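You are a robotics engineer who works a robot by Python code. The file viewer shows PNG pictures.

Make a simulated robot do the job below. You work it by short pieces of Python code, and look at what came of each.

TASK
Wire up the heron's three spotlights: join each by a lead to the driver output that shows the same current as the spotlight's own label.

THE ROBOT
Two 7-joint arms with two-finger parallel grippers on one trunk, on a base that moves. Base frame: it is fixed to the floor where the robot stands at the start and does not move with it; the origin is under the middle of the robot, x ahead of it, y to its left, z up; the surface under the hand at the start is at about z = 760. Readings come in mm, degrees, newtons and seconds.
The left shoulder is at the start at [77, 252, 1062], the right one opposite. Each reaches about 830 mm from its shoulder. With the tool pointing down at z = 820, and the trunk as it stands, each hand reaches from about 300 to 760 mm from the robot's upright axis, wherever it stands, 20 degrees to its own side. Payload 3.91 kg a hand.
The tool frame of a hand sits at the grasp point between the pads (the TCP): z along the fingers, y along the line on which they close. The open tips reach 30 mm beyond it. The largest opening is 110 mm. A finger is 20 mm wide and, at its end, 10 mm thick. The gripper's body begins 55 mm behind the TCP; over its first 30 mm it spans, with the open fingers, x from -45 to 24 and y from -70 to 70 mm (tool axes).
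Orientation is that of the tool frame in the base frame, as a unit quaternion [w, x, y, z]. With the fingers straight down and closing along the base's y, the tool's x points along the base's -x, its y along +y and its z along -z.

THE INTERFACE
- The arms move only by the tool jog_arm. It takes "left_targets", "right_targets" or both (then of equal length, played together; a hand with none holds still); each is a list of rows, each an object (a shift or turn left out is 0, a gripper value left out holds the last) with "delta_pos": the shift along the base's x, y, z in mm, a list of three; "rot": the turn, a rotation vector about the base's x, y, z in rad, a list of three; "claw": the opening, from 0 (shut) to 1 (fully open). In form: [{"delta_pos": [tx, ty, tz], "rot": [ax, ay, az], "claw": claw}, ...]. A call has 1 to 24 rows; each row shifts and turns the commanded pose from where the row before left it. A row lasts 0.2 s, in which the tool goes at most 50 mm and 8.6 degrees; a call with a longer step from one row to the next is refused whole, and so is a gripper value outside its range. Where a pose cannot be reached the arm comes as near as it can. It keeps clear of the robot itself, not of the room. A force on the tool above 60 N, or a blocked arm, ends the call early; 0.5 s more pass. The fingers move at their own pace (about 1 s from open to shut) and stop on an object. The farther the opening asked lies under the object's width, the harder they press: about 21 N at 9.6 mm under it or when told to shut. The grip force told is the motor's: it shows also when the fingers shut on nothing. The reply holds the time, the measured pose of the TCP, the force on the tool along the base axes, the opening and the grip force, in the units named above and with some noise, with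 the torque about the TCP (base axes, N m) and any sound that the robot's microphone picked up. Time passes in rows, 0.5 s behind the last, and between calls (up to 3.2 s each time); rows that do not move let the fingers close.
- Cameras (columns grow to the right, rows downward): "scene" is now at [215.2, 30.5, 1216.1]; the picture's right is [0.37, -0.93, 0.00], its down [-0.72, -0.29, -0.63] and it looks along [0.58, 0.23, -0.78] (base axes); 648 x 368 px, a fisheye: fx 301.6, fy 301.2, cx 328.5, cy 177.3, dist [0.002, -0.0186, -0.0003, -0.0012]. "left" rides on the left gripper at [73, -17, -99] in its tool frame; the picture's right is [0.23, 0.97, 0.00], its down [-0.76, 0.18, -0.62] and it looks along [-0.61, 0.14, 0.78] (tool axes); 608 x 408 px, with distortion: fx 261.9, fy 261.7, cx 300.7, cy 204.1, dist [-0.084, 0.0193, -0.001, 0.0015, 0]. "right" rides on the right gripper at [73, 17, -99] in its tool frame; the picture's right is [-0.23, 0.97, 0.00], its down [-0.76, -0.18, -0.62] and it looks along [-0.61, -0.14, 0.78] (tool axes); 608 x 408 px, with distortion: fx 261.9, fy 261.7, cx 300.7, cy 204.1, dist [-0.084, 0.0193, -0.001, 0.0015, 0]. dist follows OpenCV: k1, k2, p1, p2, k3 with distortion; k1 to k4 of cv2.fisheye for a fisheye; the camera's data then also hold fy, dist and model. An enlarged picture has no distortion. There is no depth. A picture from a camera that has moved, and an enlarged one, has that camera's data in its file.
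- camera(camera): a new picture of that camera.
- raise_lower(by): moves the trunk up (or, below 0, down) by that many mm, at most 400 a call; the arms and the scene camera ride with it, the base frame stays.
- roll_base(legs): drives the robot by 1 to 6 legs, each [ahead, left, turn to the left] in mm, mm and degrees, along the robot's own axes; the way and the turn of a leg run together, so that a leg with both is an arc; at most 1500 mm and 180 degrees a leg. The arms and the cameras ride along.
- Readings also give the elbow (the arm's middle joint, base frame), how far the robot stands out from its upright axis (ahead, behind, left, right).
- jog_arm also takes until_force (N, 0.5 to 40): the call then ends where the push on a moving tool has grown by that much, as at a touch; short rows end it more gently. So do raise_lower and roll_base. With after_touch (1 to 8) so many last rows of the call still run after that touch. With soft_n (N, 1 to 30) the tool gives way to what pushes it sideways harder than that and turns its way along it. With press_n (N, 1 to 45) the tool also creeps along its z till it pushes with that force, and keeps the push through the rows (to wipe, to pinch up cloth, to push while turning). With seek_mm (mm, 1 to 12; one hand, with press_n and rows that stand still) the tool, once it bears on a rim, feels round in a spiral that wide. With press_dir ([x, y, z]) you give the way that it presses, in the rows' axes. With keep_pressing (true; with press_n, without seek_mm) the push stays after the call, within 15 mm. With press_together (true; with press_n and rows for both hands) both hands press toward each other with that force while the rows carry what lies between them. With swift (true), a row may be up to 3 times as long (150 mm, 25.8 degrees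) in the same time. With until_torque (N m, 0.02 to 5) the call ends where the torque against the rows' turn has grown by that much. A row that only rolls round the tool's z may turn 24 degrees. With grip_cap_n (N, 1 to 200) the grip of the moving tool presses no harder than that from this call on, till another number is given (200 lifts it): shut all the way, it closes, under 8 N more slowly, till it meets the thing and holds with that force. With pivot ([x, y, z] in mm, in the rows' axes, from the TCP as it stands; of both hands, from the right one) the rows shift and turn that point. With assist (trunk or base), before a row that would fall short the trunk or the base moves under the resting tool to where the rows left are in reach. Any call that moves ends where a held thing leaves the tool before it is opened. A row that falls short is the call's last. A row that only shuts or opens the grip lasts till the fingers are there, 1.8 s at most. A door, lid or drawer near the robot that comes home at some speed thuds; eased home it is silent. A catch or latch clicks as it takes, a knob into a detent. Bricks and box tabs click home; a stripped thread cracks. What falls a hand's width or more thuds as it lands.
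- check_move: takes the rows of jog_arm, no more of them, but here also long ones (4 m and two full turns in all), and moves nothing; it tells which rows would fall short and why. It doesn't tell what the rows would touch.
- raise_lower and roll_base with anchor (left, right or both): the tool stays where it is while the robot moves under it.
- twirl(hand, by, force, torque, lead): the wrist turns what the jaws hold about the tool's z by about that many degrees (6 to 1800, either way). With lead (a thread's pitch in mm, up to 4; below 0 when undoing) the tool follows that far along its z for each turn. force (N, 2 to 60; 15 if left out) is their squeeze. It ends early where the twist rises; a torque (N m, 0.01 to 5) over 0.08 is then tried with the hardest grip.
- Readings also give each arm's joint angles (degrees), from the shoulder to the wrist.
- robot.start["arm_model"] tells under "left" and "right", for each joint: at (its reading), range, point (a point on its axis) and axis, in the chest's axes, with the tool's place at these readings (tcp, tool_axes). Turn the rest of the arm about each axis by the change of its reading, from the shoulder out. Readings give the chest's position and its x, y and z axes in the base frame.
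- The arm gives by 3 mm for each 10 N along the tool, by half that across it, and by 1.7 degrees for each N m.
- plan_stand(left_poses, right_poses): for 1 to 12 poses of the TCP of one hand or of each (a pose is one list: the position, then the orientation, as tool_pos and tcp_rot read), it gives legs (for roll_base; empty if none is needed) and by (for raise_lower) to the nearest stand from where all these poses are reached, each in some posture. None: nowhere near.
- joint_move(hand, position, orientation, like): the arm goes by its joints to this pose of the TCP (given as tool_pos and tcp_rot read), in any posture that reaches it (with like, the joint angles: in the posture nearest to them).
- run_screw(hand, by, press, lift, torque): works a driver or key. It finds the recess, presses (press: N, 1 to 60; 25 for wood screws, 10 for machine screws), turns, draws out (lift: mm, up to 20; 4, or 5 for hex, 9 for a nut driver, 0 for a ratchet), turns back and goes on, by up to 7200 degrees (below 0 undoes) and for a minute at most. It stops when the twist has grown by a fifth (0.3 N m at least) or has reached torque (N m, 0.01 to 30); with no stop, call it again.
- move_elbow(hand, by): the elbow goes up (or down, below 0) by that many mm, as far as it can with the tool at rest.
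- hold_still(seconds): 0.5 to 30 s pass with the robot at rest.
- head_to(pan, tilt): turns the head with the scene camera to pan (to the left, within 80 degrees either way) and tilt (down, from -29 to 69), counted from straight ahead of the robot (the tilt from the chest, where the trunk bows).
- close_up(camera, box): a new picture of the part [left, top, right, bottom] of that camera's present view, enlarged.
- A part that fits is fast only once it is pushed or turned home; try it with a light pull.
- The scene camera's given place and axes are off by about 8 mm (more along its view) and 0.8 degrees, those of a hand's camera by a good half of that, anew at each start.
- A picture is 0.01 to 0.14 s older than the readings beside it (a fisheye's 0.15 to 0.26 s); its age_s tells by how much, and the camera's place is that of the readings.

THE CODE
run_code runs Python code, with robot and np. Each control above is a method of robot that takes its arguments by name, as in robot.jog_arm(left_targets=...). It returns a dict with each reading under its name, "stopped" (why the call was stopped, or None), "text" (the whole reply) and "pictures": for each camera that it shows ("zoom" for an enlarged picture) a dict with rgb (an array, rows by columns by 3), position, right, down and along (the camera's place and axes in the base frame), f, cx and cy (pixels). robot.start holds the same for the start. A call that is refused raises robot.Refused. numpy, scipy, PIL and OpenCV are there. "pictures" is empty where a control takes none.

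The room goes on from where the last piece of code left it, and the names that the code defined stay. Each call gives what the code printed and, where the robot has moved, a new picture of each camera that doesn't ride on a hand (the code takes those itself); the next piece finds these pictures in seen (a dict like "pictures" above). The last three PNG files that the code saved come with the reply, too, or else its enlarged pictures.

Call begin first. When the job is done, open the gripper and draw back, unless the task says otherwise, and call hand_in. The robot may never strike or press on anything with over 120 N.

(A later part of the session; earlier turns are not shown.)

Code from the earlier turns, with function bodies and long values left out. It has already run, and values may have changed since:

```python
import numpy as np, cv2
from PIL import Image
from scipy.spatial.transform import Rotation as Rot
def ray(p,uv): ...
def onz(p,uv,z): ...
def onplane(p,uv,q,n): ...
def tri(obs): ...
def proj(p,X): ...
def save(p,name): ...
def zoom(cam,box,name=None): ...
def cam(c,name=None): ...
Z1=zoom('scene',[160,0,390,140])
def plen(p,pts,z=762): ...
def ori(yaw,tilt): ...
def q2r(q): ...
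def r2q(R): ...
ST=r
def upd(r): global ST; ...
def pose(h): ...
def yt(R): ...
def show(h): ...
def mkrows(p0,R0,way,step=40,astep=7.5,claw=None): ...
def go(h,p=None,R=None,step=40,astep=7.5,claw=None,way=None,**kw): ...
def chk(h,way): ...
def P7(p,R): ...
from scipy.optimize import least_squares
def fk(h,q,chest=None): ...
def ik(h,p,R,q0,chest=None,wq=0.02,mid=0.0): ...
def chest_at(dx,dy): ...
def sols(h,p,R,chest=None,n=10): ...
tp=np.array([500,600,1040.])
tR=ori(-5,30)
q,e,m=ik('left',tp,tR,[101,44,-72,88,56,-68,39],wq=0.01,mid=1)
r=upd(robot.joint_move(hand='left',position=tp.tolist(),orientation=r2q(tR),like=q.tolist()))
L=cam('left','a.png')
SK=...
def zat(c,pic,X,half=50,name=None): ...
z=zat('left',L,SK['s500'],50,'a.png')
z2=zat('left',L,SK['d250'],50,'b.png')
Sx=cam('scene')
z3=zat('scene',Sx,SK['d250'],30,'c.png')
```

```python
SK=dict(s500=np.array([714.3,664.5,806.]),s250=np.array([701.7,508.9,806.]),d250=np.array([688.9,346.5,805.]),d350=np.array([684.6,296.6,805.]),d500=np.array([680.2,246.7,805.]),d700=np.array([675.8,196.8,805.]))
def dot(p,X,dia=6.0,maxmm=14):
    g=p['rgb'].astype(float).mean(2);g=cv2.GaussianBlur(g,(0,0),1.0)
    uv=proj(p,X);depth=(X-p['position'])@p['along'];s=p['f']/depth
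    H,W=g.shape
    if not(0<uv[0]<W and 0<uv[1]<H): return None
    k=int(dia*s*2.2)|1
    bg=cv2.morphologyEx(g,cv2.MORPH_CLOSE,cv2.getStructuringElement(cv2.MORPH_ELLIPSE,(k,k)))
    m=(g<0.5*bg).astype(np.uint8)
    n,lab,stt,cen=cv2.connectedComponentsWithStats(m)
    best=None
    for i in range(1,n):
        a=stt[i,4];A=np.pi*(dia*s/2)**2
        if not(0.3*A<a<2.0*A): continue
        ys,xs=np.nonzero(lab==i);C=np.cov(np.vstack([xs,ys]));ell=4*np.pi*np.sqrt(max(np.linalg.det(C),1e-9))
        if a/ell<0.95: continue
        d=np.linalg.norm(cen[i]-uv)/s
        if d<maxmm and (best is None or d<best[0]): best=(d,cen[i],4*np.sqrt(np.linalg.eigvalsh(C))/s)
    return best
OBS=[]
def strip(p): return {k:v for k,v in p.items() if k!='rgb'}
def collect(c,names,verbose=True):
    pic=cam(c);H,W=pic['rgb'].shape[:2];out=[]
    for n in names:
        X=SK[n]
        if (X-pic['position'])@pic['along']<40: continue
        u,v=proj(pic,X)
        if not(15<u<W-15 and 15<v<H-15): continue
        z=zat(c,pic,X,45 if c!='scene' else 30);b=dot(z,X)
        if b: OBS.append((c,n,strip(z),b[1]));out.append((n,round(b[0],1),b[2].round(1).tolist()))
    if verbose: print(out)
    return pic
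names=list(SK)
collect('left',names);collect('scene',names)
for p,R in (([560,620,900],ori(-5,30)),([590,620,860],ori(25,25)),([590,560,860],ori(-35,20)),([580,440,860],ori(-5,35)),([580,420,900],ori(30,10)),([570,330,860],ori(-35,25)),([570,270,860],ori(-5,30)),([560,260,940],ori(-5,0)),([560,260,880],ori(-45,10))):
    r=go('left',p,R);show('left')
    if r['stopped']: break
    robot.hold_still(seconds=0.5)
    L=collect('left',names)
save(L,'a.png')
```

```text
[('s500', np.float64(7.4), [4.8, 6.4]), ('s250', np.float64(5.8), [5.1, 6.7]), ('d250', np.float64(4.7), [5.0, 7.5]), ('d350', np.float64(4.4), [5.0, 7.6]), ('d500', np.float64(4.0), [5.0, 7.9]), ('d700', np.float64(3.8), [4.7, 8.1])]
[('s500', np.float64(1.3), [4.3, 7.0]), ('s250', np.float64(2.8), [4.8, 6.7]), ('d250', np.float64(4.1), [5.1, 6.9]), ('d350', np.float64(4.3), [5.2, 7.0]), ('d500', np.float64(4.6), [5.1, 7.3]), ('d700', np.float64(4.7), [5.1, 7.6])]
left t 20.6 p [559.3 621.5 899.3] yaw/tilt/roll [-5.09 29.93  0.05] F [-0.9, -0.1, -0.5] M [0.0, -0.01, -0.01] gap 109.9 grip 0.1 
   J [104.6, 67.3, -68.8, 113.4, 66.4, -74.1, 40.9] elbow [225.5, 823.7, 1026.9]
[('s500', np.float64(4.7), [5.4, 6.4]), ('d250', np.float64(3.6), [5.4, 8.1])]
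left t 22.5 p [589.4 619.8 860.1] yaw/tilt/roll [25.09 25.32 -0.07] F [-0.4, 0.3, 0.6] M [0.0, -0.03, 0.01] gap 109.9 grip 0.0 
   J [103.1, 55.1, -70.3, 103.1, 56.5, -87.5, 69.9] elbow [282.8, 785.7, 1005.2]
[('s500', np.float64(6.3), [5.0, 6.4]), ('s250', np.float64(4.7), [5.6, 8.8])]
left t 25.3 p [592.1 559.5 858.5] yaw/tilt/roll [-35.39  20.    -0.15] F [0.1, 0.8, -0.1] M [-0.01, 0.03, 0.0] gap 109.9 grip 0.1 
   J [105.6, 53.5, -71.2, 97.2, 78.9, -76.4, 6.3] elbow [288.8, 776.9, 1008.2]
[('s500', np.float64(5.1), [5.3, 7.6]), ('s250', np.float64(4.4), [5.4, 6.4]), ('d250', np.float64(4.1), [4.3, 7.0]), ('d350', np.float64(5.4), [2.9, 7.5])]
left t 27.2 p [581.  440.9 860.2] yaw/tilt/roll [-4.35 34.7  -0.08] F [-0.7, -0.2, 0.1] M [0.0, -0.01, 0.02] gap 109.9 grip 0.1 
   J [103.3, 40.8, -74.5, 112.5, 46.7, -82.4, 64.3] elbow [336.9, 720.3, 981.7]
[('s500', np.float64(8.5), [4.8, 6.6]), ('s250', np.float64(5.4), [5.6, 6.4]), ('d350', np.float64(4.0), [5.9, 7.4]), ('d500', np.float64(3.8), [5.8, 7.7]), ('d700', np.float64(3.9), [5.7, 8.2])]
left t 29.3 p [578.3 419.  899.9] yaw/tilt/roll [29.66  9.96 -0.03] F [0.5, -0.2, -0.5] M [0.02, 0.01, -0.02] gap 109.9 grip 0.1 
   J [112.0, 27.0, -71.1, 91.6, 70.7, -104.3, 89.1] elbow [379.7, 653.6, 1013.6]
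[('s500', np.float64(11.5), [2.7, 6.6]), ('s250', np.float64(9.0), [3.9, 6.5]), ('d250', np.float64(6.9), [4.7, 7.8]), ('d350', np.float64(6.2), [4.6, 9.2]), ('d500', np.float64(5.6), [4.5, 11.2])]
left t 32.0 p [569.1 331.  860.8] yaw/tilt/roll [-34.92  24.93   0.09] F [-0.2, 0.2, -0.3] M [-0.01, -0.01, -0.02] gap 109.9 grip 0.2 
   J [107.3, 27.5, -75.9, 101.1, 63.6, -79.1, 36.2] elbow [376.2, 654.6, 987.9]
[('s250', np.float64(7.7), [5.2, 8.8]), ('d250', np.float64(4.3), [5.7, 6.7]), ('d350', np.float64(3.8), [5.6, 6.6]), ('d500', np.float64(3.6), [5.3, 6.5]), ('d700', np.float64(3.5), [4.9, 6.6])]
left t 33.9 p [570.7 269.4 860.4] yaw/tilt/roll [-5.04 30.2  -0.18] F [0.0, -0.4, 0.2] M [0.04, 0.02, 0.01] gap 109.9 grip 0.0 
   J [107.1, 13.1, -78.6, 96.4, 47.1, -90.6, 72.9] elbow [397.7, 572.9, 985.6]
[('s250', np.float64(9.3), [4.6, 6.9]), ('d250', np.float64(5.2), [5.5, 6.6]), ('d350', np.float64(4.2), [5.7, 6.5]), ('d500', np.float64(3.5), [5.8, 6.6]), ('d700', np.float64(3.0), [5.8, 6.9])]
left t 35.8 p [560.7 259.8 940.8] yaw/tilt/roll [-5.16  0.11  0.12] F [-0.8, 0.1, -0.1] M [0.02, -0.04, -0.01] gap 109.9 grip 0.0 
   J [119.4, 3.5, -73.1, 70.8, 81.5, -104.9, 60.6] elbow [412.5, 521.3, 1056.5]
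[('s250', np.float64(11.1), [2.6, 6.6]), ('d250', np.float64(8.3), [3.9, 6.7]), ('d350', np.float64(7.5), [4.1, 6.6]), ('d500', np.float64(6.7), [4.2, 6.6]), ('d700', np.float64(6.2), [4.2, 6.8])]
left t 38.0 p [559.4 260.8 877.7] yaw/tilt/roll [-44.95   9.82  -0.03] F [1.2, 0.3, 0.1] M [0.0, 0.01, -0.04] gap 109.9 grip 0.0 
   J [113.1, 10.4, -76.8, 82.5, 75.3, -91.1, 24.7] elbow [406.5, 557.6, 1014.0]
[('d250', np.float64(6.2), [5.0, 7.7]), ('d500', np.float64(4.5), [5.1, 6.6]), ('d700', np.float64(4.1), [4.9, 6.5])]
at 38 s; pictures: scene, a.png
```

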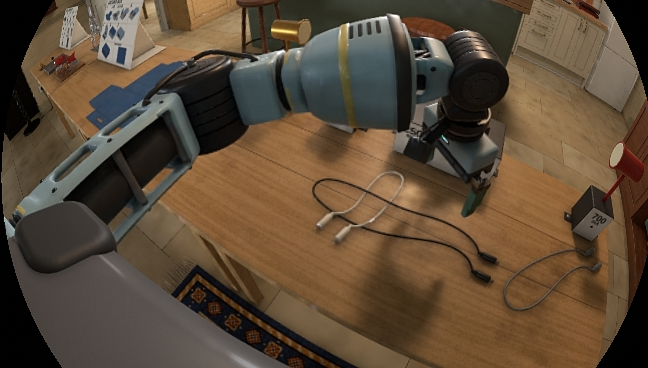

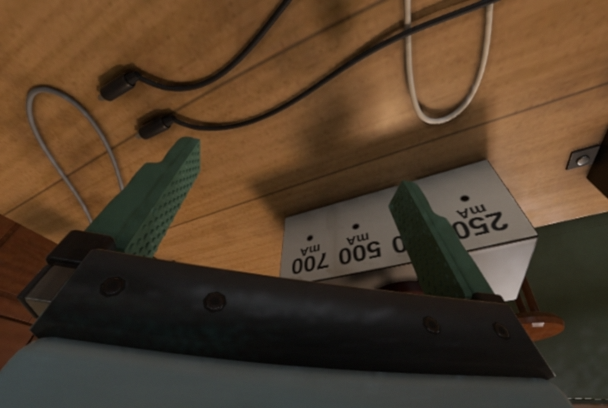

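```python
CAL={'left':np.zeros(6),'right':np.zeros(6),'scene':np.zeros(6)}
def fix(p,c,v=None):
    v=CAL[c] if v is None else v
    A=np.array([p['right'],p['down'],p['along']]).T
    U,_,Vt=np.linalg.svd(A);A=U@Vt
    B=A@Rot.from_rotvec(np.radians(v[3:])).as_matrix()
    q=dict(p);q['position']=np.array(p['position'])+A@v[:3];q['right'],q['down'],q['along']=B.T
    return q
def bundle(obs,names,cams,prior={'left':(4,.45),'right':(4,.45),'scene':(8,.8)}):
    def unpack(x):
        return {n:x[3*i:3*i+3] for i,n in enumerate(names)},{c:x[3*len(names)+6*i:3*len(names)+6*i+6] for i,c in enumerate(cams)}
    def f(x):
        P,C=unpack(x);res=[]
        for c,n,p,uv in obs:
            q=fix(p,c,C[c]);o,d=ray(q,uv);e=P[n]-o;e=e-d*(e@d);res.append(e/0.4)
        for c in cams: res.append(C[c][:3]/prior[c][0]);res.append(C[c][3:]/prior[c][1])
        return np.concatenate(res)
    x0=np.r_[np.concatenate([SK[n] for n in names]),np.concatenate([CAL[c] for c in cams])]
    s=least_squares(f,x0,loss='soft_l1')
    P,C=unpack(s.x);sd=np.sqrt(np.diag(np.linalg.inv(s.jac.T@s.jac)));Ps,Cs=unpack(sd)
    for n in names: print(n,P[n],Ps[n])
    for c in cams: print(c,C[c],Cs[c])
    print('res',(np.linalg.norm(s.fun[:3*len(obs)].reshape(-1,3),axis=1)*0.4).round(1))
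    return P,C
P,C=bundle(OBS,names,['left','scene'])
SK.update(P);CAL.update(C)
d=SK['d250']-SK['d700'];print(np.linalg.norm(d),np.degrees(np.arctan2(-d[0],d[1])))
d=SK['s500']-SK['d700'];print(np.linalg.norm(d),np.degrees(np.arctan2(-d[0],d[1])))
```

```text
s500 [728.32 666.67 799.86] [0.72 0.54 0.85]
s250 [712.25 507.17 799.74] [0.43 0.46 0.81]
d250 [695.08 342.86 800.07] [0.41 0.43 0.75]
d350 [690.6  292.88 799.81] [0.56 0.47 0.78]
d500 [684.17 243.47 800.88] [0.65 0.52 0.83]
d700 [679.08 193.88 801.19] [0.67 0.61 0.87]
left [ 1.25 -4.38  3.25  0.03 -0.12  0.1 ] [0.46 0.78 0.43 0.07 0.08 0.04]
scene [ 2.32 -2.43  5.72  0.18  0.28  0.14] [4.16 5.86 1.8  0.5  0.36 0.22]
res [0.5 0.4 0.2 0.1 0.5 0.4 0.  0.  0.2 0.2 0.1 0.1 0.4 0.5 1.5 0.4 1.  0.3 0.2 2.8 0.6 0.7 1.3 0.8 0.8 0.9 0.6 0.  0.4 0.4 0.3 0.4 0.6 0.4 0.4 0.4 0.4
 0.7 0.6 0.8 0.7 0.6 0.2 0.5 0.5 0.4 0.3 0.3]
149.83670623845475 -6.128089341950393
475.34706015480975 -5.9452970342352165
at 38 s; pictures: none, as the robot has not moved
```

```python
def camf(c,name=None): return fix(cam(c,name),c)
def zf(c,X,half=50,name=None):
    pic=camf(c);return fix(zat(c,pic,np.array(X,float),half,name),c)
go('left',[516,165,850],ori(-96,30),claw=0.28);upd(robot.hold_still(seconds=1));show('left')
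La=camf('left','a.png')
Za=zf('left',[513,135,767],60,'b.png')
Zs=zf('scene',[495,135,767],40,'c.png')
```

```text
left t 41.5 p [517.5 164.2 852. ] yaw/tilt/roll [-95.86  30.19   0.07] F [-0.7, 0.5, -0.1] M [-0.01, 0.02, -0.01] gap 31.0 grip 0.1 
   J [104.2, 6.2, -73.0, 80.9, 82.8, -74.0, -26.6] elbow [399.1, 533.7, 968.1]
at 41 s; pictures: scene, a.png, b.png, c.png
```

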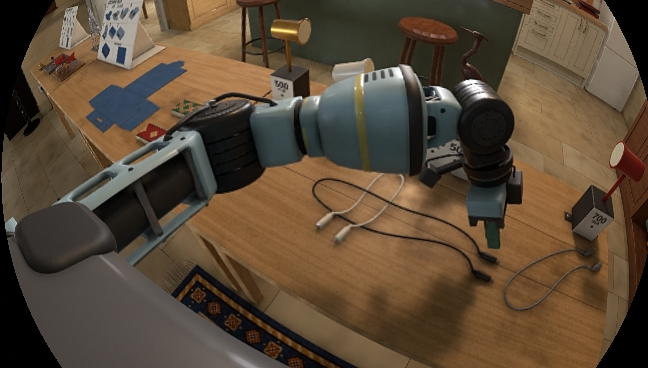

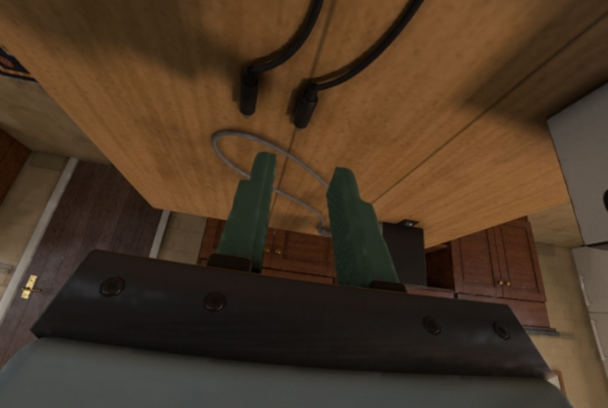

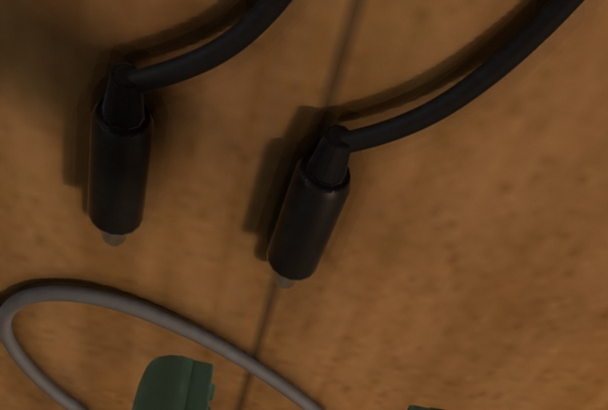

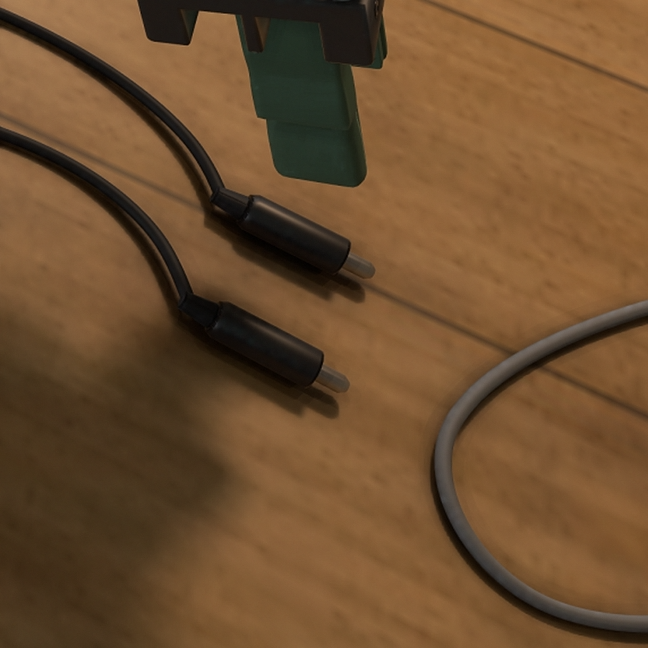

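```python
print(tri([(Zs,(374,272)),(Za,(284,283))]),tri([(Zs,(214,198)),(Za,(337,137))]))
print(tri([(Zs,(348,387)),(Za,(113,240))]),tri([(Zs,(183,304)),(Za,(124,74))]))
for u in [(374,272),(342,256),(246,213),(214,198)]: print(onz(Zs,u,766.5))
for u in [(284,283),(337,137)]: print(onz(Za,u,766.5))
PL=dict(pin=9.5,rp=2.75,bar=30.,rb=6.5,tail=9.)
def draw_plug(p,tip,d,name=None,img=None):
    img=p['rgb'].copy() if img is None else img
    d=np.array(d,float);d/=np.linalg.norm(d);a=np.cross(d,[0,0,1.]);a/=np.linalg.norm(a);b=np.cross(d,a)
    for s,rr,col in ((0,PL['rp'],(255,0,0)),(PL['pin'],PL['rb'],(0,255,0)),(PL['pin']+PL['bar'],PL['rb'],(0,255,255)),(PL['pin']+PL['bar']+PL['tail'],3,(255,255,0))):
        pts=np.array([proj(p,np.array(tip)-s*d+rr*(np.cos(t)*a+np.sin(t)*b)) for t in np.linspace(0,2*np.pi,25)])
        cv2.polylines(img,[(pts*16).astype(np.int32)],False,col,1,cv2.LINE_AA,4)
    if name: Image.fromarray(img).save(name)
    return img
def gam(p,g=0.6):
    q=dict(p);q['rgb']=(255*(p['rgb']/255.)**g).astype(np.uint8);return q
t=onz(Za,(284,283),766.5);e=onz(Za,(337,137),766.5)
draw_plug(gam(Za),t,t-e,'a.png');draw_plug(gam(Zs),t,t-e,'b.png');print(t,np.degrees(np.arctan2(*(t-e)[[1,0]])),np.linalg.norm(t-e))
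```

```text
(array([511.13, 110.82, 768.21]), [0.7, 0.7]) (array([516.89, 156.12, 767.77]), [0.08, 0.08])
(array([471.48, 116.48, 768.01]), [0.65, 0.65]) (array([477.71, 161.49, 767.24]), [0.26, 0.26])
[512.96 109.53 766.5 ]
[514.28 118.55 766.5 ]
[516.62 146.25 766.5 ]
[517.66 155.74 766.5 ]
[510.68 109.5  766.5 ]
[516.98 154.82 766.5 ]
[510.68 109.5  766.5 ] -97.91093525560773 45.76168459170336
at 41 s; pictures: a.png, b.png
```

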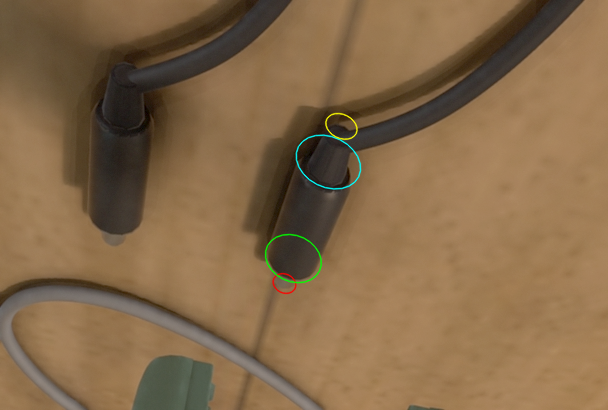

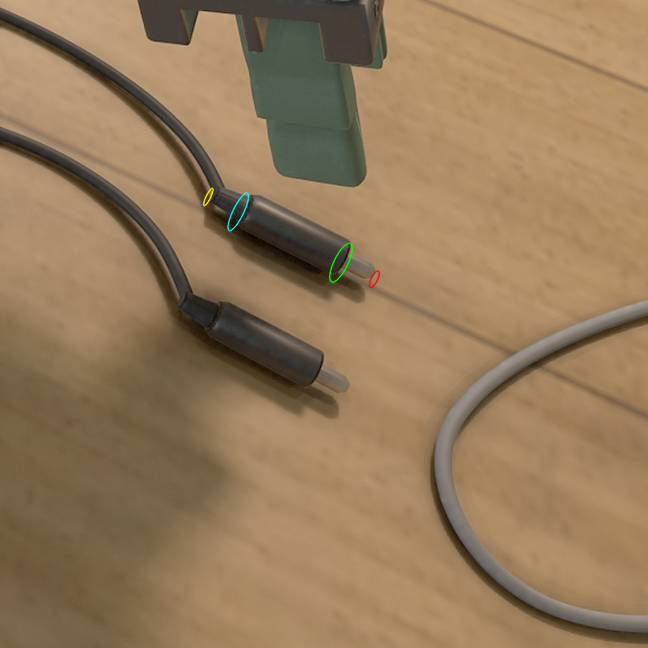

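```python
PL=dict(pin=9.,rp=2.5,bar=28.,rb=5.8,tail=9.)
TILT=22
def hd(y): return np.array([np.cos(np.radians(y)),np.sin(np.radians(y)),0])
tip=np.array([510.9,110.0,766.5]);yaw=-97.7
gp=tip-33*hd(yaw);gp[2]=812
go('left',gp,ori(yaw,TILT));upd(robot.hold_still(seconds=0.5));go('left',gp,ori(yaw,TILT));show('left');print(gp)
Za=zf('left',tip-20*hd(yaw)+[0,0,10],60)
Zs=zf('scene',tip-20*hd(yaw)+[0,0,10],30)
draw_plug(gam(Za),tip,hd(yaw),'a.png');draw_plug(gam(Zs),tip,hd(yaw),'b.png');
```

```text
left t 43.4 p [514.  143.2 811.5] yaw/tilt/roll [-97.52  22.22  -0.01] F [0.7, 0.5, 0.2] M [0.0, 0.03, -0.01] gap 31.0 grip 0.1 
   J [104.3, -0.7, -77.8, 72.8, 79.3, -76.2, -27.9] elbow [395.6, 490.0, 966.7]
[515.32 142.7  812.  ]
at 43 s; pictures: scene, a.png, b.png
```

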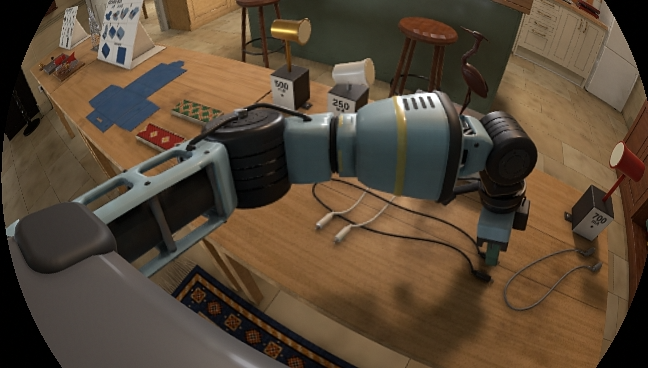

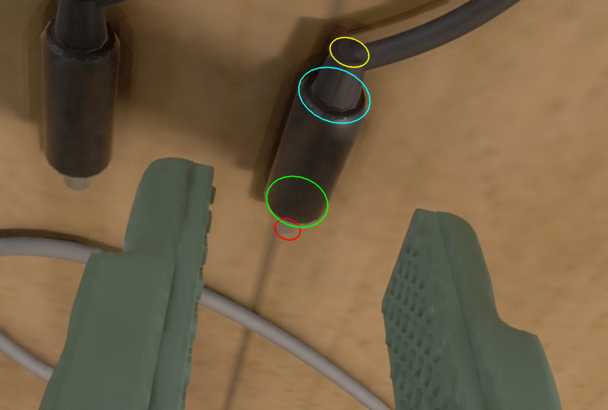

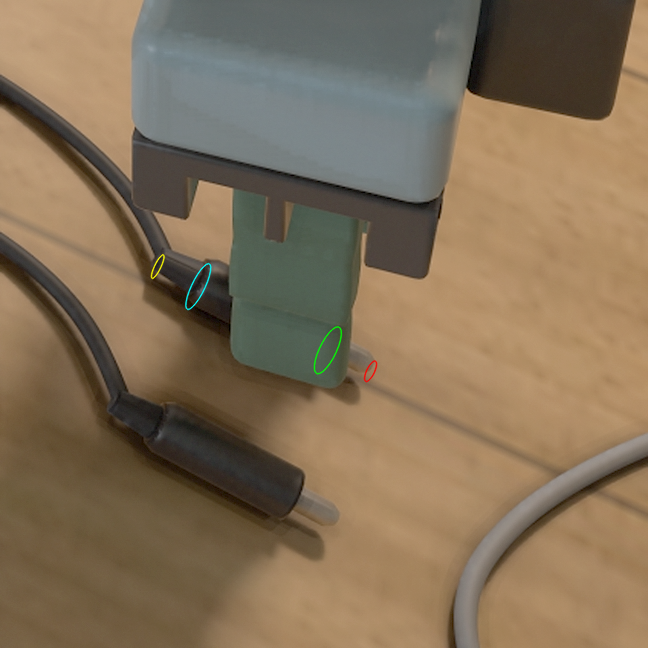

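```python
def totool(h,X):
    p,R=pose(h);return R.inv().apply(np.array(X)-p)
def fromtool(h,x):
    p,R=pose(h);return p+R.apply(np.array(x,float))
Rm=pose('left')[1].as_matrix()
for uv,y in (((213,168),-15.5),((417,210),15.5),((383,300),15.5)):
    print(totool('left',onplane(Za,uv,fromtool('left',[0,y,0]),Rm[:,1])))
p0,_=pose('left')
r=go('left',[gp[0],gp[1],797],ori(yaw,TILT),step=10);show('left')
r=upd(robot.jog_arm(left_targets=[{'delta_pos':[0,0,-1.0]}]*12,until_force=3));show('left');print(r['text'])
```

```text
[ 19.76 -15.5    9.95]
[12.86 15.5  22.59]
[-4.87 15.5  23.46]
left t 44.2 p [514.9 142.1 796.5] yaw/tilt/roll [-98.29  21.88   0.28] F [-0.4, 0.1, 0.7] M [0.02, 0.01, 0.0] gap 31.0 grip 0.1 
   J [103.1, -0.9, -78.6, 72.0, 78.3, -75.2, -29.2] elbow [393.3, 492.3, 958.0]
STOPPED: stopped in row 8 (left hand): the force on the tool changed by as much as was asked; the commanded pose now lies on the row's line, as far along as the tool got
left t 46.2 p [513.1 142.7 792.1] yaw/tilt/roll [-98.13  21.89   0.25] F [0.7, -0.1, 0.0] M [0.03, 0.01, -0.01] gap 31.0 grip 0.1 
   J [103.3, -0.8, -79.8, 71.9, 78.9, -74.1, -29.0] elbow [395.4, 492.2, 962.2]
time: 46.2
left_tool_pos: [513.1, 142.7, 792.1]
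left_tcp_rot: [0.126, 0.742, 0.643, -0.142]
left_force: [0.7, -0.1, 0.0]
left_moment: [0.03, 0.01, -0.01]
left_finger_gap: 31.0
left_grip_force: 0.1
left_joint angles: [103.3, -0.8, -79.8, 71.9, 78.9, -74.1, -29.0]
left_elbow: [395.4, 492.2, 962.2]
right_tool_pos: [430.0, -40.7, 1066.2]
right_tcp_rot: [0.0, -0.001, 1.0, 0.0]
right_force: [-0.2, -0.4, 0.0]
right_moment: [0.01, 0.03, -0.01]
right_finger_gap: 110.1
right_grip_force: 0.0
right_joint angles: [146.3, 61.9, -84.0, 112.2, -68.2, 110.3, -125.1]
right_elbow: [241.9, -257.9, 1140.4]
left joints allow a turn about the tool's z of: [140.0, -210.0]
trunk travel left (down, up): [-325.0, 189.0]
robot x, y, heading: [-1.2, 276.6, 0.2]
stands out: [577.0, 311.0, 309.0, 601.0]
chest position: [60.2, 275.1, 1072.8]
chest axes: [[0.8458, 0.0013, -0.5334], [-0.0015, 1.0, 0.0], [0.5334, 0.0008, 0.8458]]
head pan, tilt: [25.0, 49.9]
stopped in row 8 (left hand): the force on the tool changed by as much as was asked; the commanded pose now lies on the row's line, as far along as the tool got
at 46 s; pictures: scene
```

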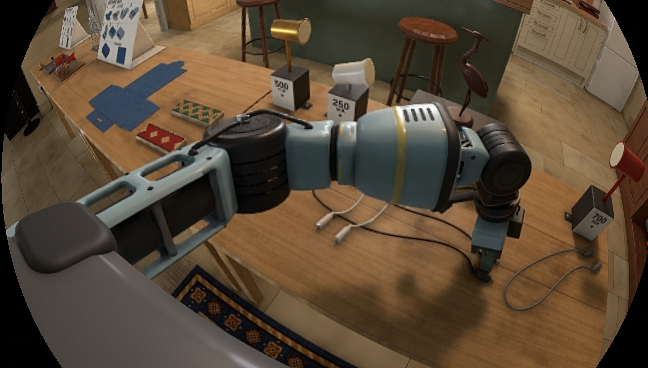

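```python
def nudge(h,d,n=1,rot=None,**kw):
    row={'delta_pos':(np.array(d,float)/n).tolist()}
    if rot is not None: row['rot']=(np.array(rot,float)/n).tolist()
    return upd(robot.jog_arm(**{h+'_targets':[row]*n},**kw))
nudge('left',[1.8,0,-0.3]);show('left')
Za=zf('left',tip-20*hd(yaw),45)
Zs=zf('scene',tip-20*hd(yaw),27)
draw_plug(gam(Za),tip,hd(yaw),'a.png');draw_plug(gam(Zs),tip,hd(yaw),'b.png');
print(totool('left',tip),totool('left',tip-37*hd(yaw)))
```

```text
left t 46.7 p [514.9 142.  791.9] yaw/tilt/roll [-98.07  21.99   0.16] F [-1.1, 1.2, 2.7] M [0.05, 0.08, -0.03] gap 31.5 grip 1.3 
   J [103.3, -1.0, -79.7, 71.3, 79.1, -74.2, -29.5] elbow [394.2, 495.8, 959.7]
[-20.39   0.46  35.63] [13.92  0.22 21.77]
at 47 s; pictures: scene, a.png, b.png
```

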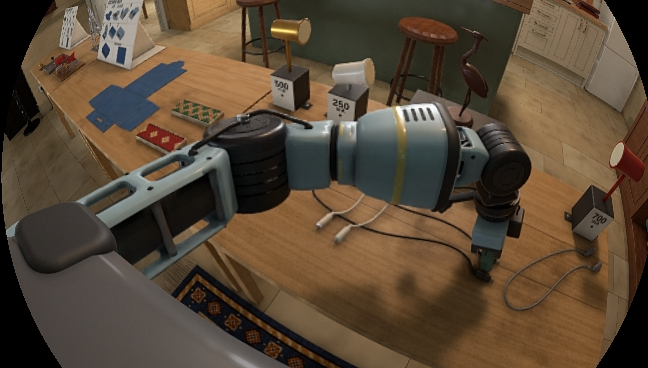

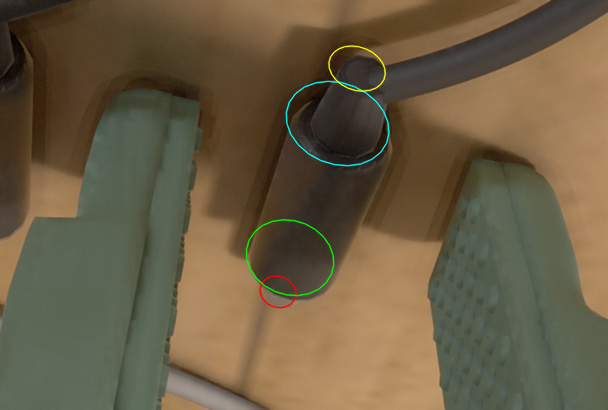

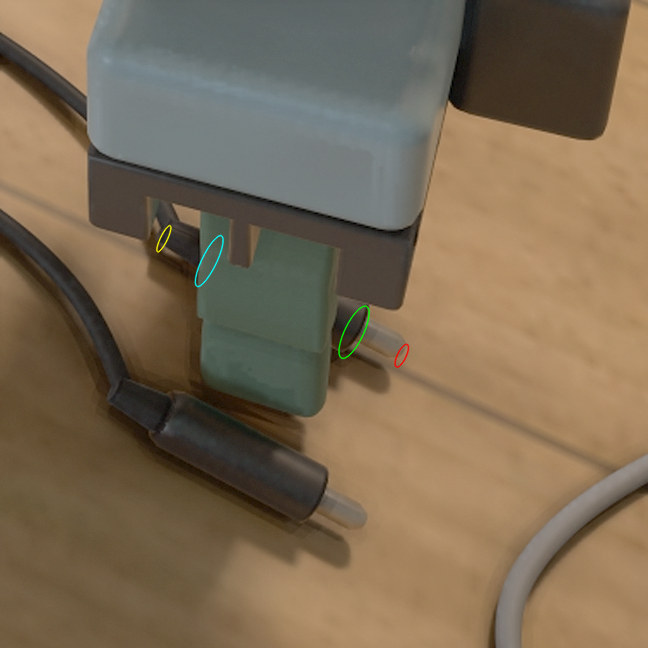

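```python
nudge('left',[0,0,1.0]);show('left')
upd(robot.jog_arm(left_targets=[{'claw':0.17}]));upd(robot.jog_arm(left_targets=[{'claw':0.0},{}, {}]));show('left')
Za=zf('left',tip-20*hd(yaw),45,'a.png')
nudge('left',[0,0,35],4);show('left')
Zb=zf('left',fromtool('left',[-3,0,28]),45,'b.png')
Zs=zf('scene',fromtool('left',[-3,0,28]),27,'c.png')
```

```text
left t 47.0 p [514.9 142.1 791.9] yaw/tilt/roll [-98.13  21.89   0.25] F [-0.2, 0.2, 1.0] M [-0.01, -0.01, 0.01] gap 30.9 grip 0.1 
   J [103.3, -1.0, -79.6, 71.4, 79.1, -74.2, -29.4] elbow [394.2, 495.8, 959.7]
left t 48.6 p [515.  142.1 791.9] yaw/tilt/roll [-98.13  21.89   0.25] F [0.3, 0.9, 0.0] M [0.02, 0.0, -0.01] gap 10.3 grip 20.9 
   J [103.3, -1.0, -79.7, 71.4, 79.0, -74.2, -29.4] elbow [393.9, 491.7, 959.9]
left t 49.7 p [515.6 142.5 827.1] yaw/tilt/roll [-98.13  21.89   0.25] F [-1.0, 1.4, -0.1] M [0.01, 0.03, 0.02] gap 10.3 grip 21.0 
   J [106.0, -1.0, -77.4, 72.8, 80.5, -77.4, -28.0] elbow [397.1, 493.3, 974.2]
at 50 s; pictures: scene, a.png, b.png, c.png
```

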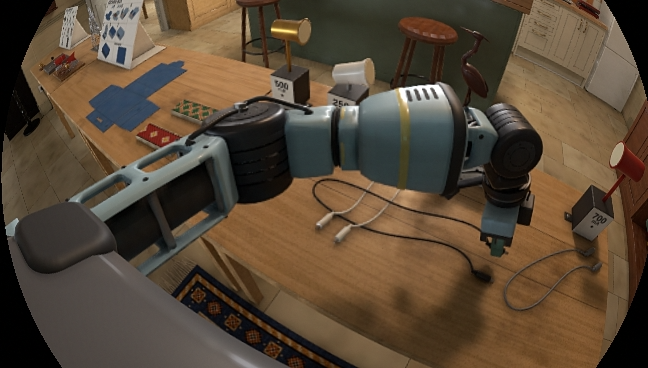

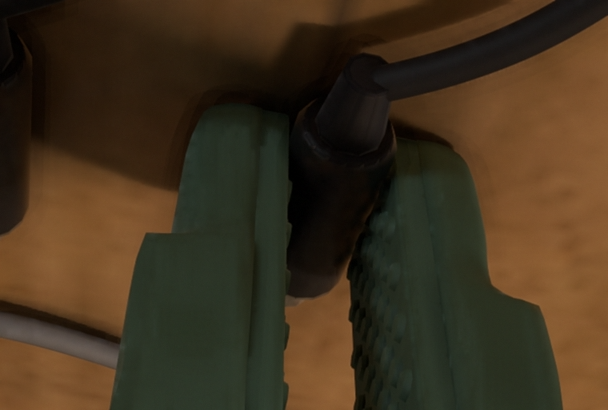

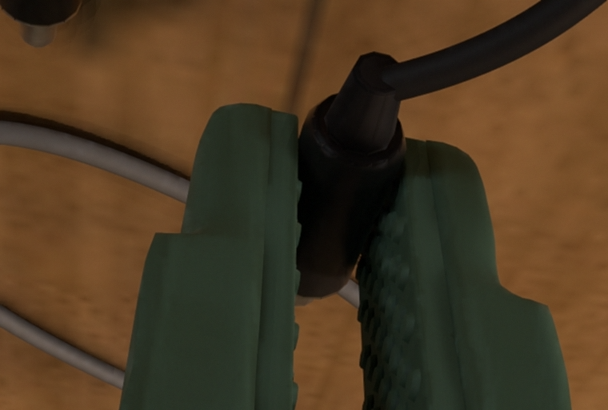

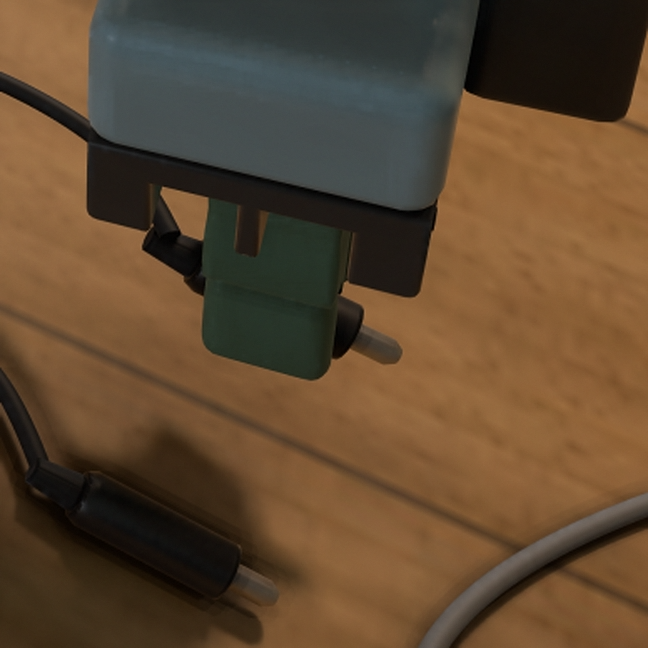

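```python
way=[([540,200,930],ori(-85,TILT)),([570,400,1000],ori(-45,TILT)),([590,600,980],ori(-10,TILT))]
chk('left',way+[([640,676,850],ori(-6,TILT)),([700,670,825],ori(-6,TILT))])
r=go('left',way=way,step=20,astep=5);show('left')
L=camf('left','a.png')
```

```text
every row is in reach
left t 56.6 p [590.9 599.8 980.8] yaw/tilt/roll [-9.81 21.87  0.03] F [0.3, -0.1, 1.3] M [0.02, -0.02, 0.02] gap 10.4 grip 21.0 
   J [114.8, 55.3, -63.8, 99.2, 77.2, -91.8, 30.6] elbow [287.7, 783.1, 1051.9]
at 57 s; pictures: scene, a.png
```

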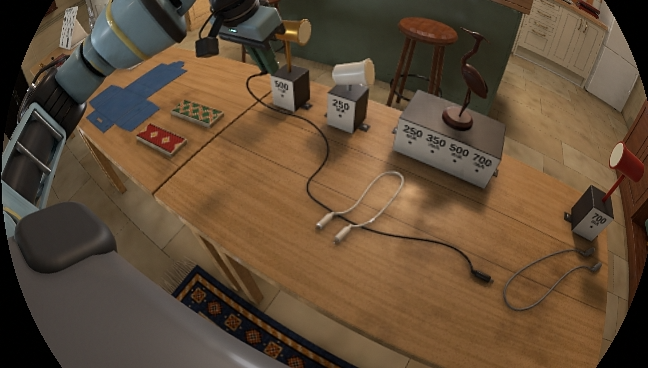

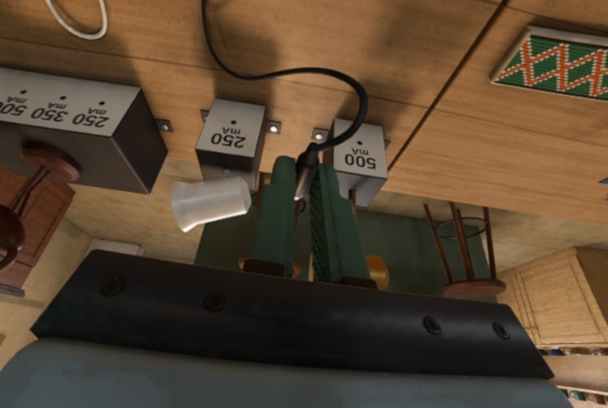

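```python
YAW=-6.0;N=hd(YAW);LAT=np.array([-N[1],N[0],0])
def tool_vec(s,h,tilt=TILT):
    t=np.radians(tilt);return np.array([-s*np.cos(t)-h*np.sin(t),0,s*np.sin(t)-h*np.cos(t)])
TIP=tool_vec(32.3,-24.7);AX=tool_vec(1,0);print(TIP,AX)
def pre(sock,back,R=None):
    R=ori(YAW,TILT) if R is None else R
    return SK[sock]-back*N-R.apply(TIP),R
p,R=pre('s500',25)
go('left',way=[(p-40*N+[0,0,40],R),(p,R)],step=15);upd(robot.hold_still(seconds=0.5));show('left');print(p)
Za=zf('left',fromtool('left',TIP),45)
Zs=zf('scene',fromtool('left',TIP),27)
Rl=pose('left')[1]
draw_plug(gam(Za),fromtool('left',TIP),Rl.apply(AX),'a.png');draw_plug(gam(Zs),fromtool('left',TIP),Rl.apply(AX),'b.png');
print(proj(Za,SK['s500']),dot(Za,SK['s500']),proj(Zs,SK['s500']),dot(Zs,SK['s500']))
```

```text
[-20.7   0.   35. ] [-0.93  0.    0.37]
left t 60.7 p [668.8 673.8 825.1] yaw/tilt/roll [-5.98 22.06 -0.12] F [-0.1, -0.1, 0.9] M [0.03, -0.02, 0.02] gap 10.4 grip 21.1 
   J [102.9, 50.0, -68.2, 73.5, 70.7, -71.4, 15.6] elbow [303.1, 766.6, 994.3]
[671.33 672.66 824.56]
[269.42 290.86] None [397.15 293.26] (np.float64(2.1304315801207054), array([394.25, 286.62]), array([4.23, 7.  ]))
at 61 s; pictures: scene, a.png, b.png
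```

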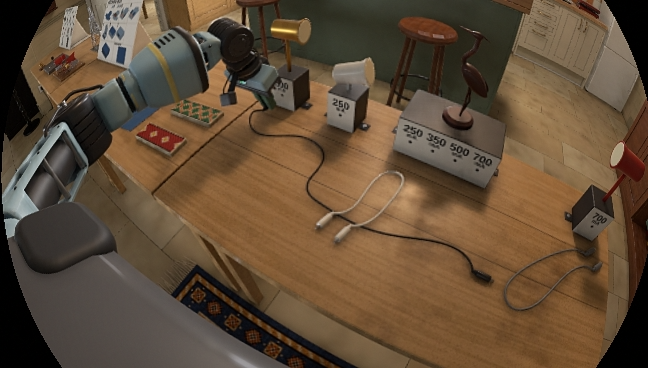

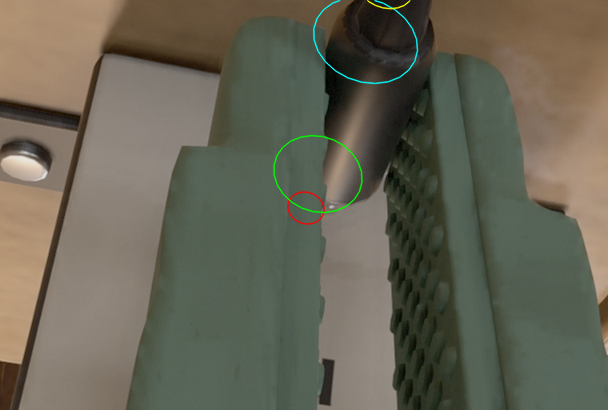

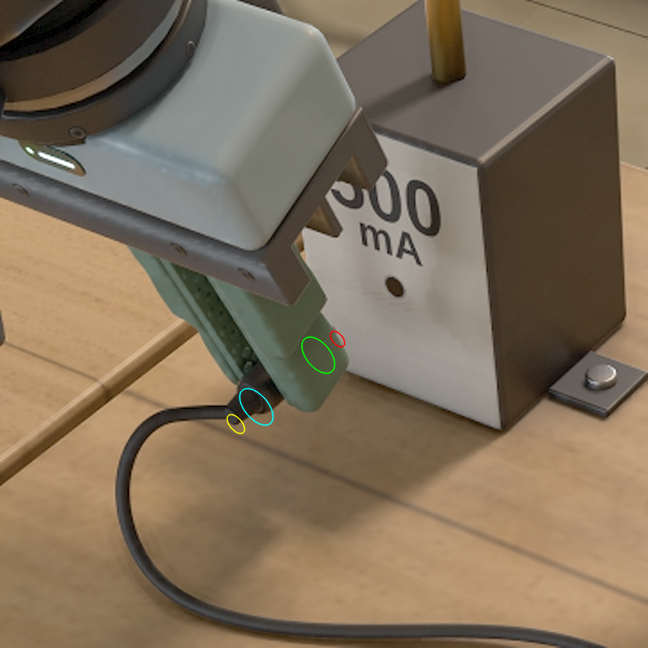

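```python
Za=zf('left',fromtool('left',TIP-20*AX),35)
save(gam(Za),'a.png')
Rl=pose('left')[1]
draw_plug(gam(Za),fromtool('left',TIP+[0,2,0]),Rl.apply(AX),'b.png');
```

```text
at 61 s; pictures: a.png, b.png
```

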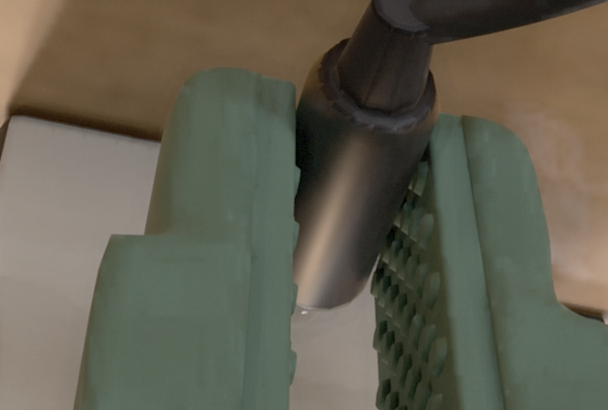

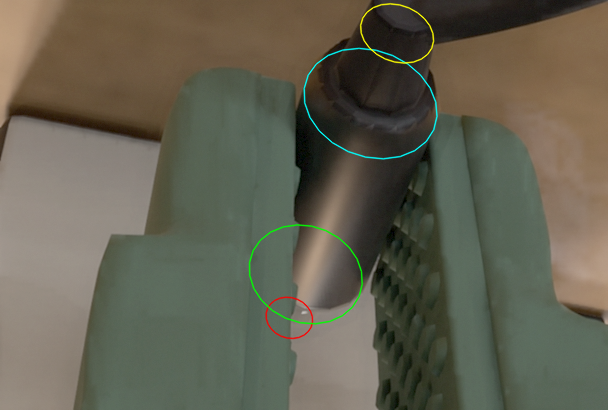

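```python
Zc=zf('left',fromtool('left',[-3,0,28]),45)
Image.fromarray(np.vstack([gam(Zb)['rgb'],gam(Zc)['rgb']])).save('c.png')
ways=[([520,150,920],ori(0,25)),([560,250,870],ori(10,30)),([540,330,900],ori(35,15)),([585,440,850],ori(62,30))]
chk('right',ways)
for p,R in ways:
    r=go('right',p,R);show('right')
    if r['stopped']: break
    upd(robot.hold_still(seconds=0.5))
    Rp=collect('right',names)
save(Rp,'a.png')
Zr=zf('right',fromtool('left',TIP),35,'b.png')
```

```text
every row is in reach
right t 62.5 p [519.3 152.2 918.7] yaw/tilt/roll [-0.31 24.82  0.19] F [-0.6, 0.6, 0.1] M [0.01, 0.0, -0.03] gap 110.1 grip 0.0 
   J [131.8, 35.6, -95.8, 117.0, -107.8, 82.9, -96.4] elbow [363.0, -144.8, 1105.1]
[('d250', np.float64(5.3), [5.1, 7.4]), ('d500', np.float64(6.4), [5.4, 7.0]), ('d700', np.float64(6.8), [5.4, 6.7])]
right t 64.0 p [561.9 248.5 869.7] yaw/tilt/roll [10.07 30.13 -0.1 ] F [-0.2, -0.5, -0.3] M [0.0, 0.0, -0.01] gap 110.1 grip 0.1 
   J [125.4, 20.4, -98.4, 103.4, -118.7, 74.9, -101.2] elbow [399.5, -64.2, 1072.7]
[('s250', np.float64(3.5), [4.8, 7.3]), ('d250', np.float64(5.4), [5.6, 6.8]), ('d350', np.float64(5.7), [5.8, 6.7]), ('d500', np.float64(6.7), [5.9, 6.7]), ('d700', np.float64(7.3), [5.9, 6.8])]
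right t 65.9 p [540.3 329.3 903. ] yaw/tilt/roll [35.11 15.05 -0.06] F [1.0, -0.9, 1.0] M [0.03, 0.01, 0.0] gap 110.1 grip 0.1 
   J [127.3, 8.2, -92.3, 87.1, -95.6, 77.9, -135.0] elbow [410.7, 3.3, 1086.4]
[('s250', np.float64(6.1), [4.1, 6.7]), ('d250', np.float64(7.8), [5.2, 6.8]), ('d500', np.float64(9.1), [5.3, 7.8]), ('d700', np.float64(9.9), [5.3, 8.6])]
right t 68.0 p [584.1 439.7 846.7] yaw/tilt/roll [61.95 30.06 -0.35] F [-0.4, -0.6, -0.7] M [0.0, -0.03, 0.02] gap 110.1 grip 0.1 
   J [116.6, -4.6, -91.2, 65.0, -99.8, 57.3, -170.7] elbow [403.3, 79.0, 1028.3]
[('s500', np.float64(5.8), [2.9, 6.4]), ('s250', np.float64(6.7), [4.7, 6.7]), ('d250', np.float64(11.2), [6.1, 11.1])]
at 68 s; pictures: scene, c.png, a.png, b.png
```

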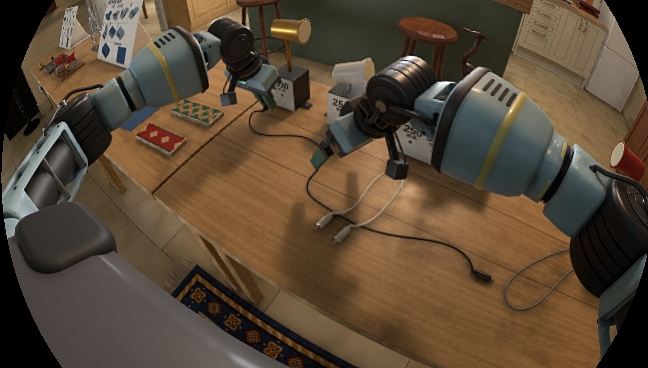

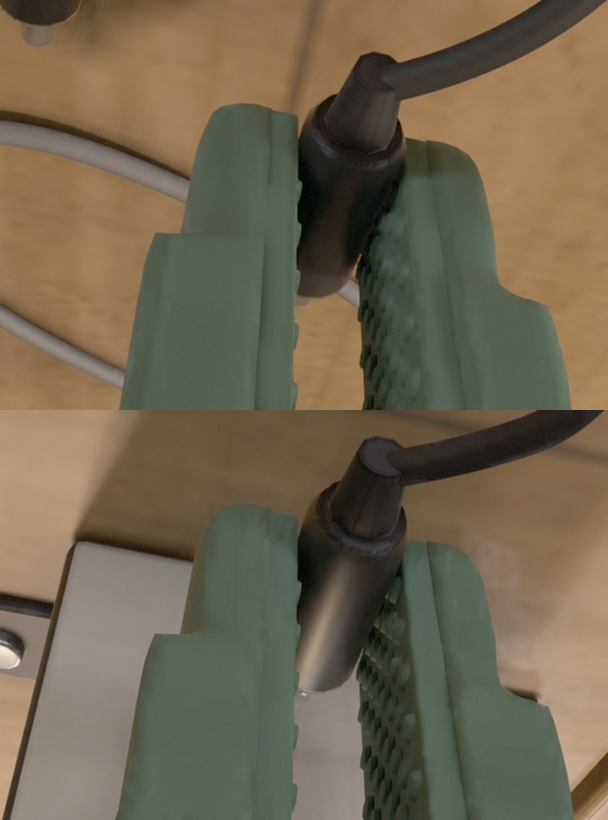

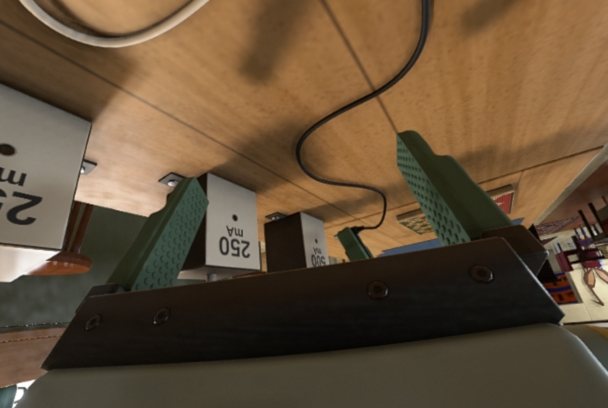

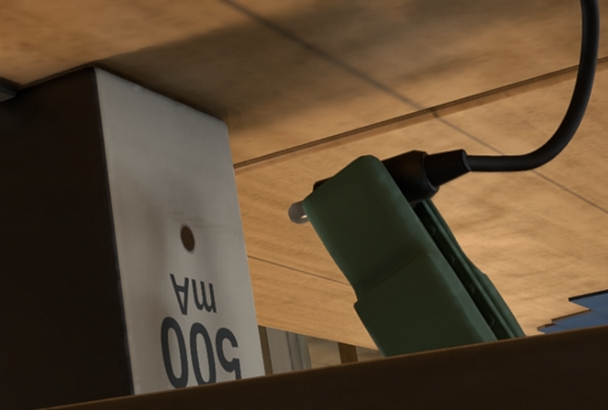

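```python
P,C=bundle(OBS,names,['left','scene','right']);SK.update(P);CAL.update(C)
Zr=zf('right',fromtool('left',TIP),35);Za=zf('left',fromtool('left',TIP-20*AX),35)
b=dot(Zr,SK['s500']);print(b,proj(Zr,SK['s500']))
Rl=pose('left')[1]
im=draw_plug(gam(Zr),fromtool('left',TIP+[0,2,0]),Rl.apply(AX))
cv2.line(im,tuple(proj(Zr,SK['s500']).round().astype(int)),tuple(proj(Zr,SK['s500']-80*N).round().astype(int)),(255,0,255),1)
Image.fromarray(cv2.resize(im[100:300,150:520],None,fx=2.5,fy=2.5,interpolation=cv2.INTER_CUBIC)).save('a.png')
draw_plug(gam(Za),fromtool('left',TIP+[0,2,0]),Rl.apply(AX),'b.png');show('left')
```

```text
s500 [727.55 666.66 800.34] [0.62 0.5  0.75]
s250 [711.87 507.29 800.2 ] [0.37 0.44 0.72]
d250 [695.34 342.78 800.35] [0.37 0.41 0.7 ]
d350 [690.8  292.88 800.05] [0.51 0.43 0.72]
d500 [684.85 243.12 800.84] [0.53 0.43 0.75]
d700 [679.79 193.44 801.11] [0.57 0.47 0.79]
left [ 0.81 -4.01  2.92  0.04 -0.04  0.08] [0.42 0.72 0.38 0.07 0.07 0.04]
scene [ 1.68 -2.65  4.57  0.15  0.32  0.08] [3.95 5.85 1.65 0.5  0.35 0.21]
right [ 4.6  -1.07  3.62  0.24  0.27  0.08] [0.84 1.01 0.44 0.14 0.13 0.08]
res [0.3 0.4 0.3 0.  0.5 0.4 0.  0.  0.1 0.1 0.  0.  0.3 0.5 1.3 0.6 0.8 0.2 0.2 2.7 0.7 0.7 1.5 1.  1.1 1.2 0.6 0.  0.3 0.3 0.3 0.4 0.6 0.4 0.5 0.4 0.6
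 0.7 0.8 0.8 0.6 0.4 0.2 0.1 0.1 0.6 0.5 0.4 0.7 0.7 0.6 0.4 0.3 0.2 0.4 0.5 0.1 0.3 0.2 0.1 0.6 0.3 0.3]
(np.float64(0.6788455546136765), array([210.83, 226.39]), array([2.96, 6.35])) [208.74 228.05]
left t 68.5 p [668.8 673.5 825.2] yaw/tilt/roll [-6.   22.07 -0.23] F [-0.4, 0.1, -0.4] M [-0.02, 0.03, 0.01] gap 10.3 grip 21.0 
   J [103.2, 50.0, -68.8, 73.5, 71.0, -71.2, 15.7] elbow [300.7, 767.5, 993.8]
at 68 s; pictures: a.png, b.png
```

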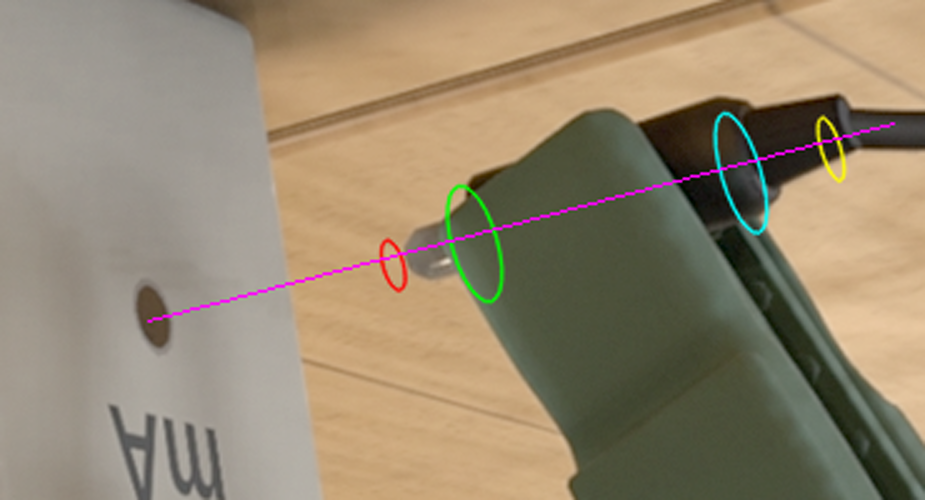

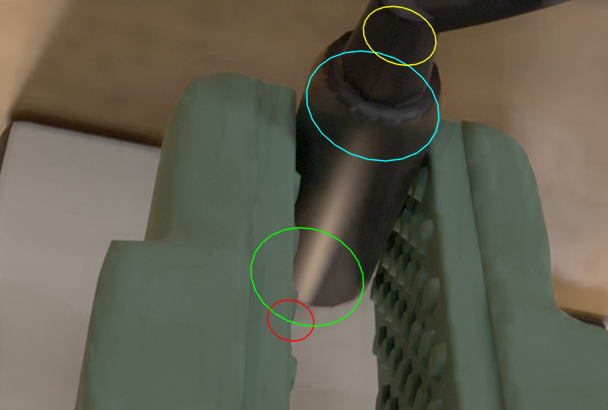

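```python
def settle(h,p,R=None,tol=0.6,n=4):
    for i in range(n):
        upd(robot.hold_still(seconds=0.5))
        p0,R0=pose(h);e=np.array(p)-p0
        rv=(R*R0.inv()).as_rotvec() if R is not None else np.zeros(3)
        if np.linalg.norm(e)<tol and np.degrees(np.linalg.norm(rv))<0.6: break
        r=nudge(h,e*0.8,1,rot=rv*0.7)
        if r['stopped']: break
def rel(h,sock):
    t=fromtool(h,TIP)-SK[sock];a=pose(h)[1].apply(AX)
    print('tip along/lat/up',np.array([t@N,t@LAT,t[2]]),'axis yaw,pitch',np.degrees([np.arctan2(a@LAT,a@N),np.arcsin(a[2])]),'F',np.array([np.array(ST[h+'_force'])@N,np.array(ST[h+'_force'])@LAT,ST[h+'_force'][2]]),'gap',ST[h+'_finger_gap'])
def side(h,c,sock,name,half=35,crop=(185,100),sc=2.5):
    Z=zf(c,fromtool(h,TIP),half);im=draw_plug(gam(Z),fromtool(h,TIP),pose(h)[1].apply(AX))
    raw=gam(Z)['rgb']
    cv2.line(im,tuple(proj(Z,SK[sock]).round().astype(int)),tuple(proj(Z,SK[sock]-80*N).round().astype(int)),(255,0,255),1)
    u,v=proj(Z,fromtool(h,TIP-12*AX)).astype(int);H,W=im.shape[:2]
    l=int(np.clip(u-crop[0],0,W-2*crop[0]));t=int(np.clip(v-crop[1],0,H-2*crop[1]))
    o=np.vstack([a[t:t+2*crop[1],l:l+2*crop[0]] for a in (raw,im)])
    Image.fromarray(cv2.resize(o,None,fx=sc,fy=sc,interpolation=cv2.INTER_CUBIC)).save(name);return Z
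TIP=tool_vec(31,-25.2)+[0,2.5,0];AX=tool_vec(1,0.03)+[0,0.012,0]
p,R=pre('s500',5,ori(YAW-0.5,20.5))
go('left',p,R,step=5);settle('left',p,R);rel('left','s500')
side('left','right','s500','a.png');Za=zf('left',fromtool('left',TIP),35);save(gam(Za),'b.png');print(proj(Za,SK['s500']),proj(Za,fromtool('left',TIP)))
```

```text
tip along/lat/up [-4.74  0.39 -1.68] axis yaw,pitch [0.17 0.13] F [ 0.53 -0.25  0.5 ] gap 10.3
[291.82 243.58] [305.23 208.02]
at 74 s; pictures: scene, a.png, b.png
```

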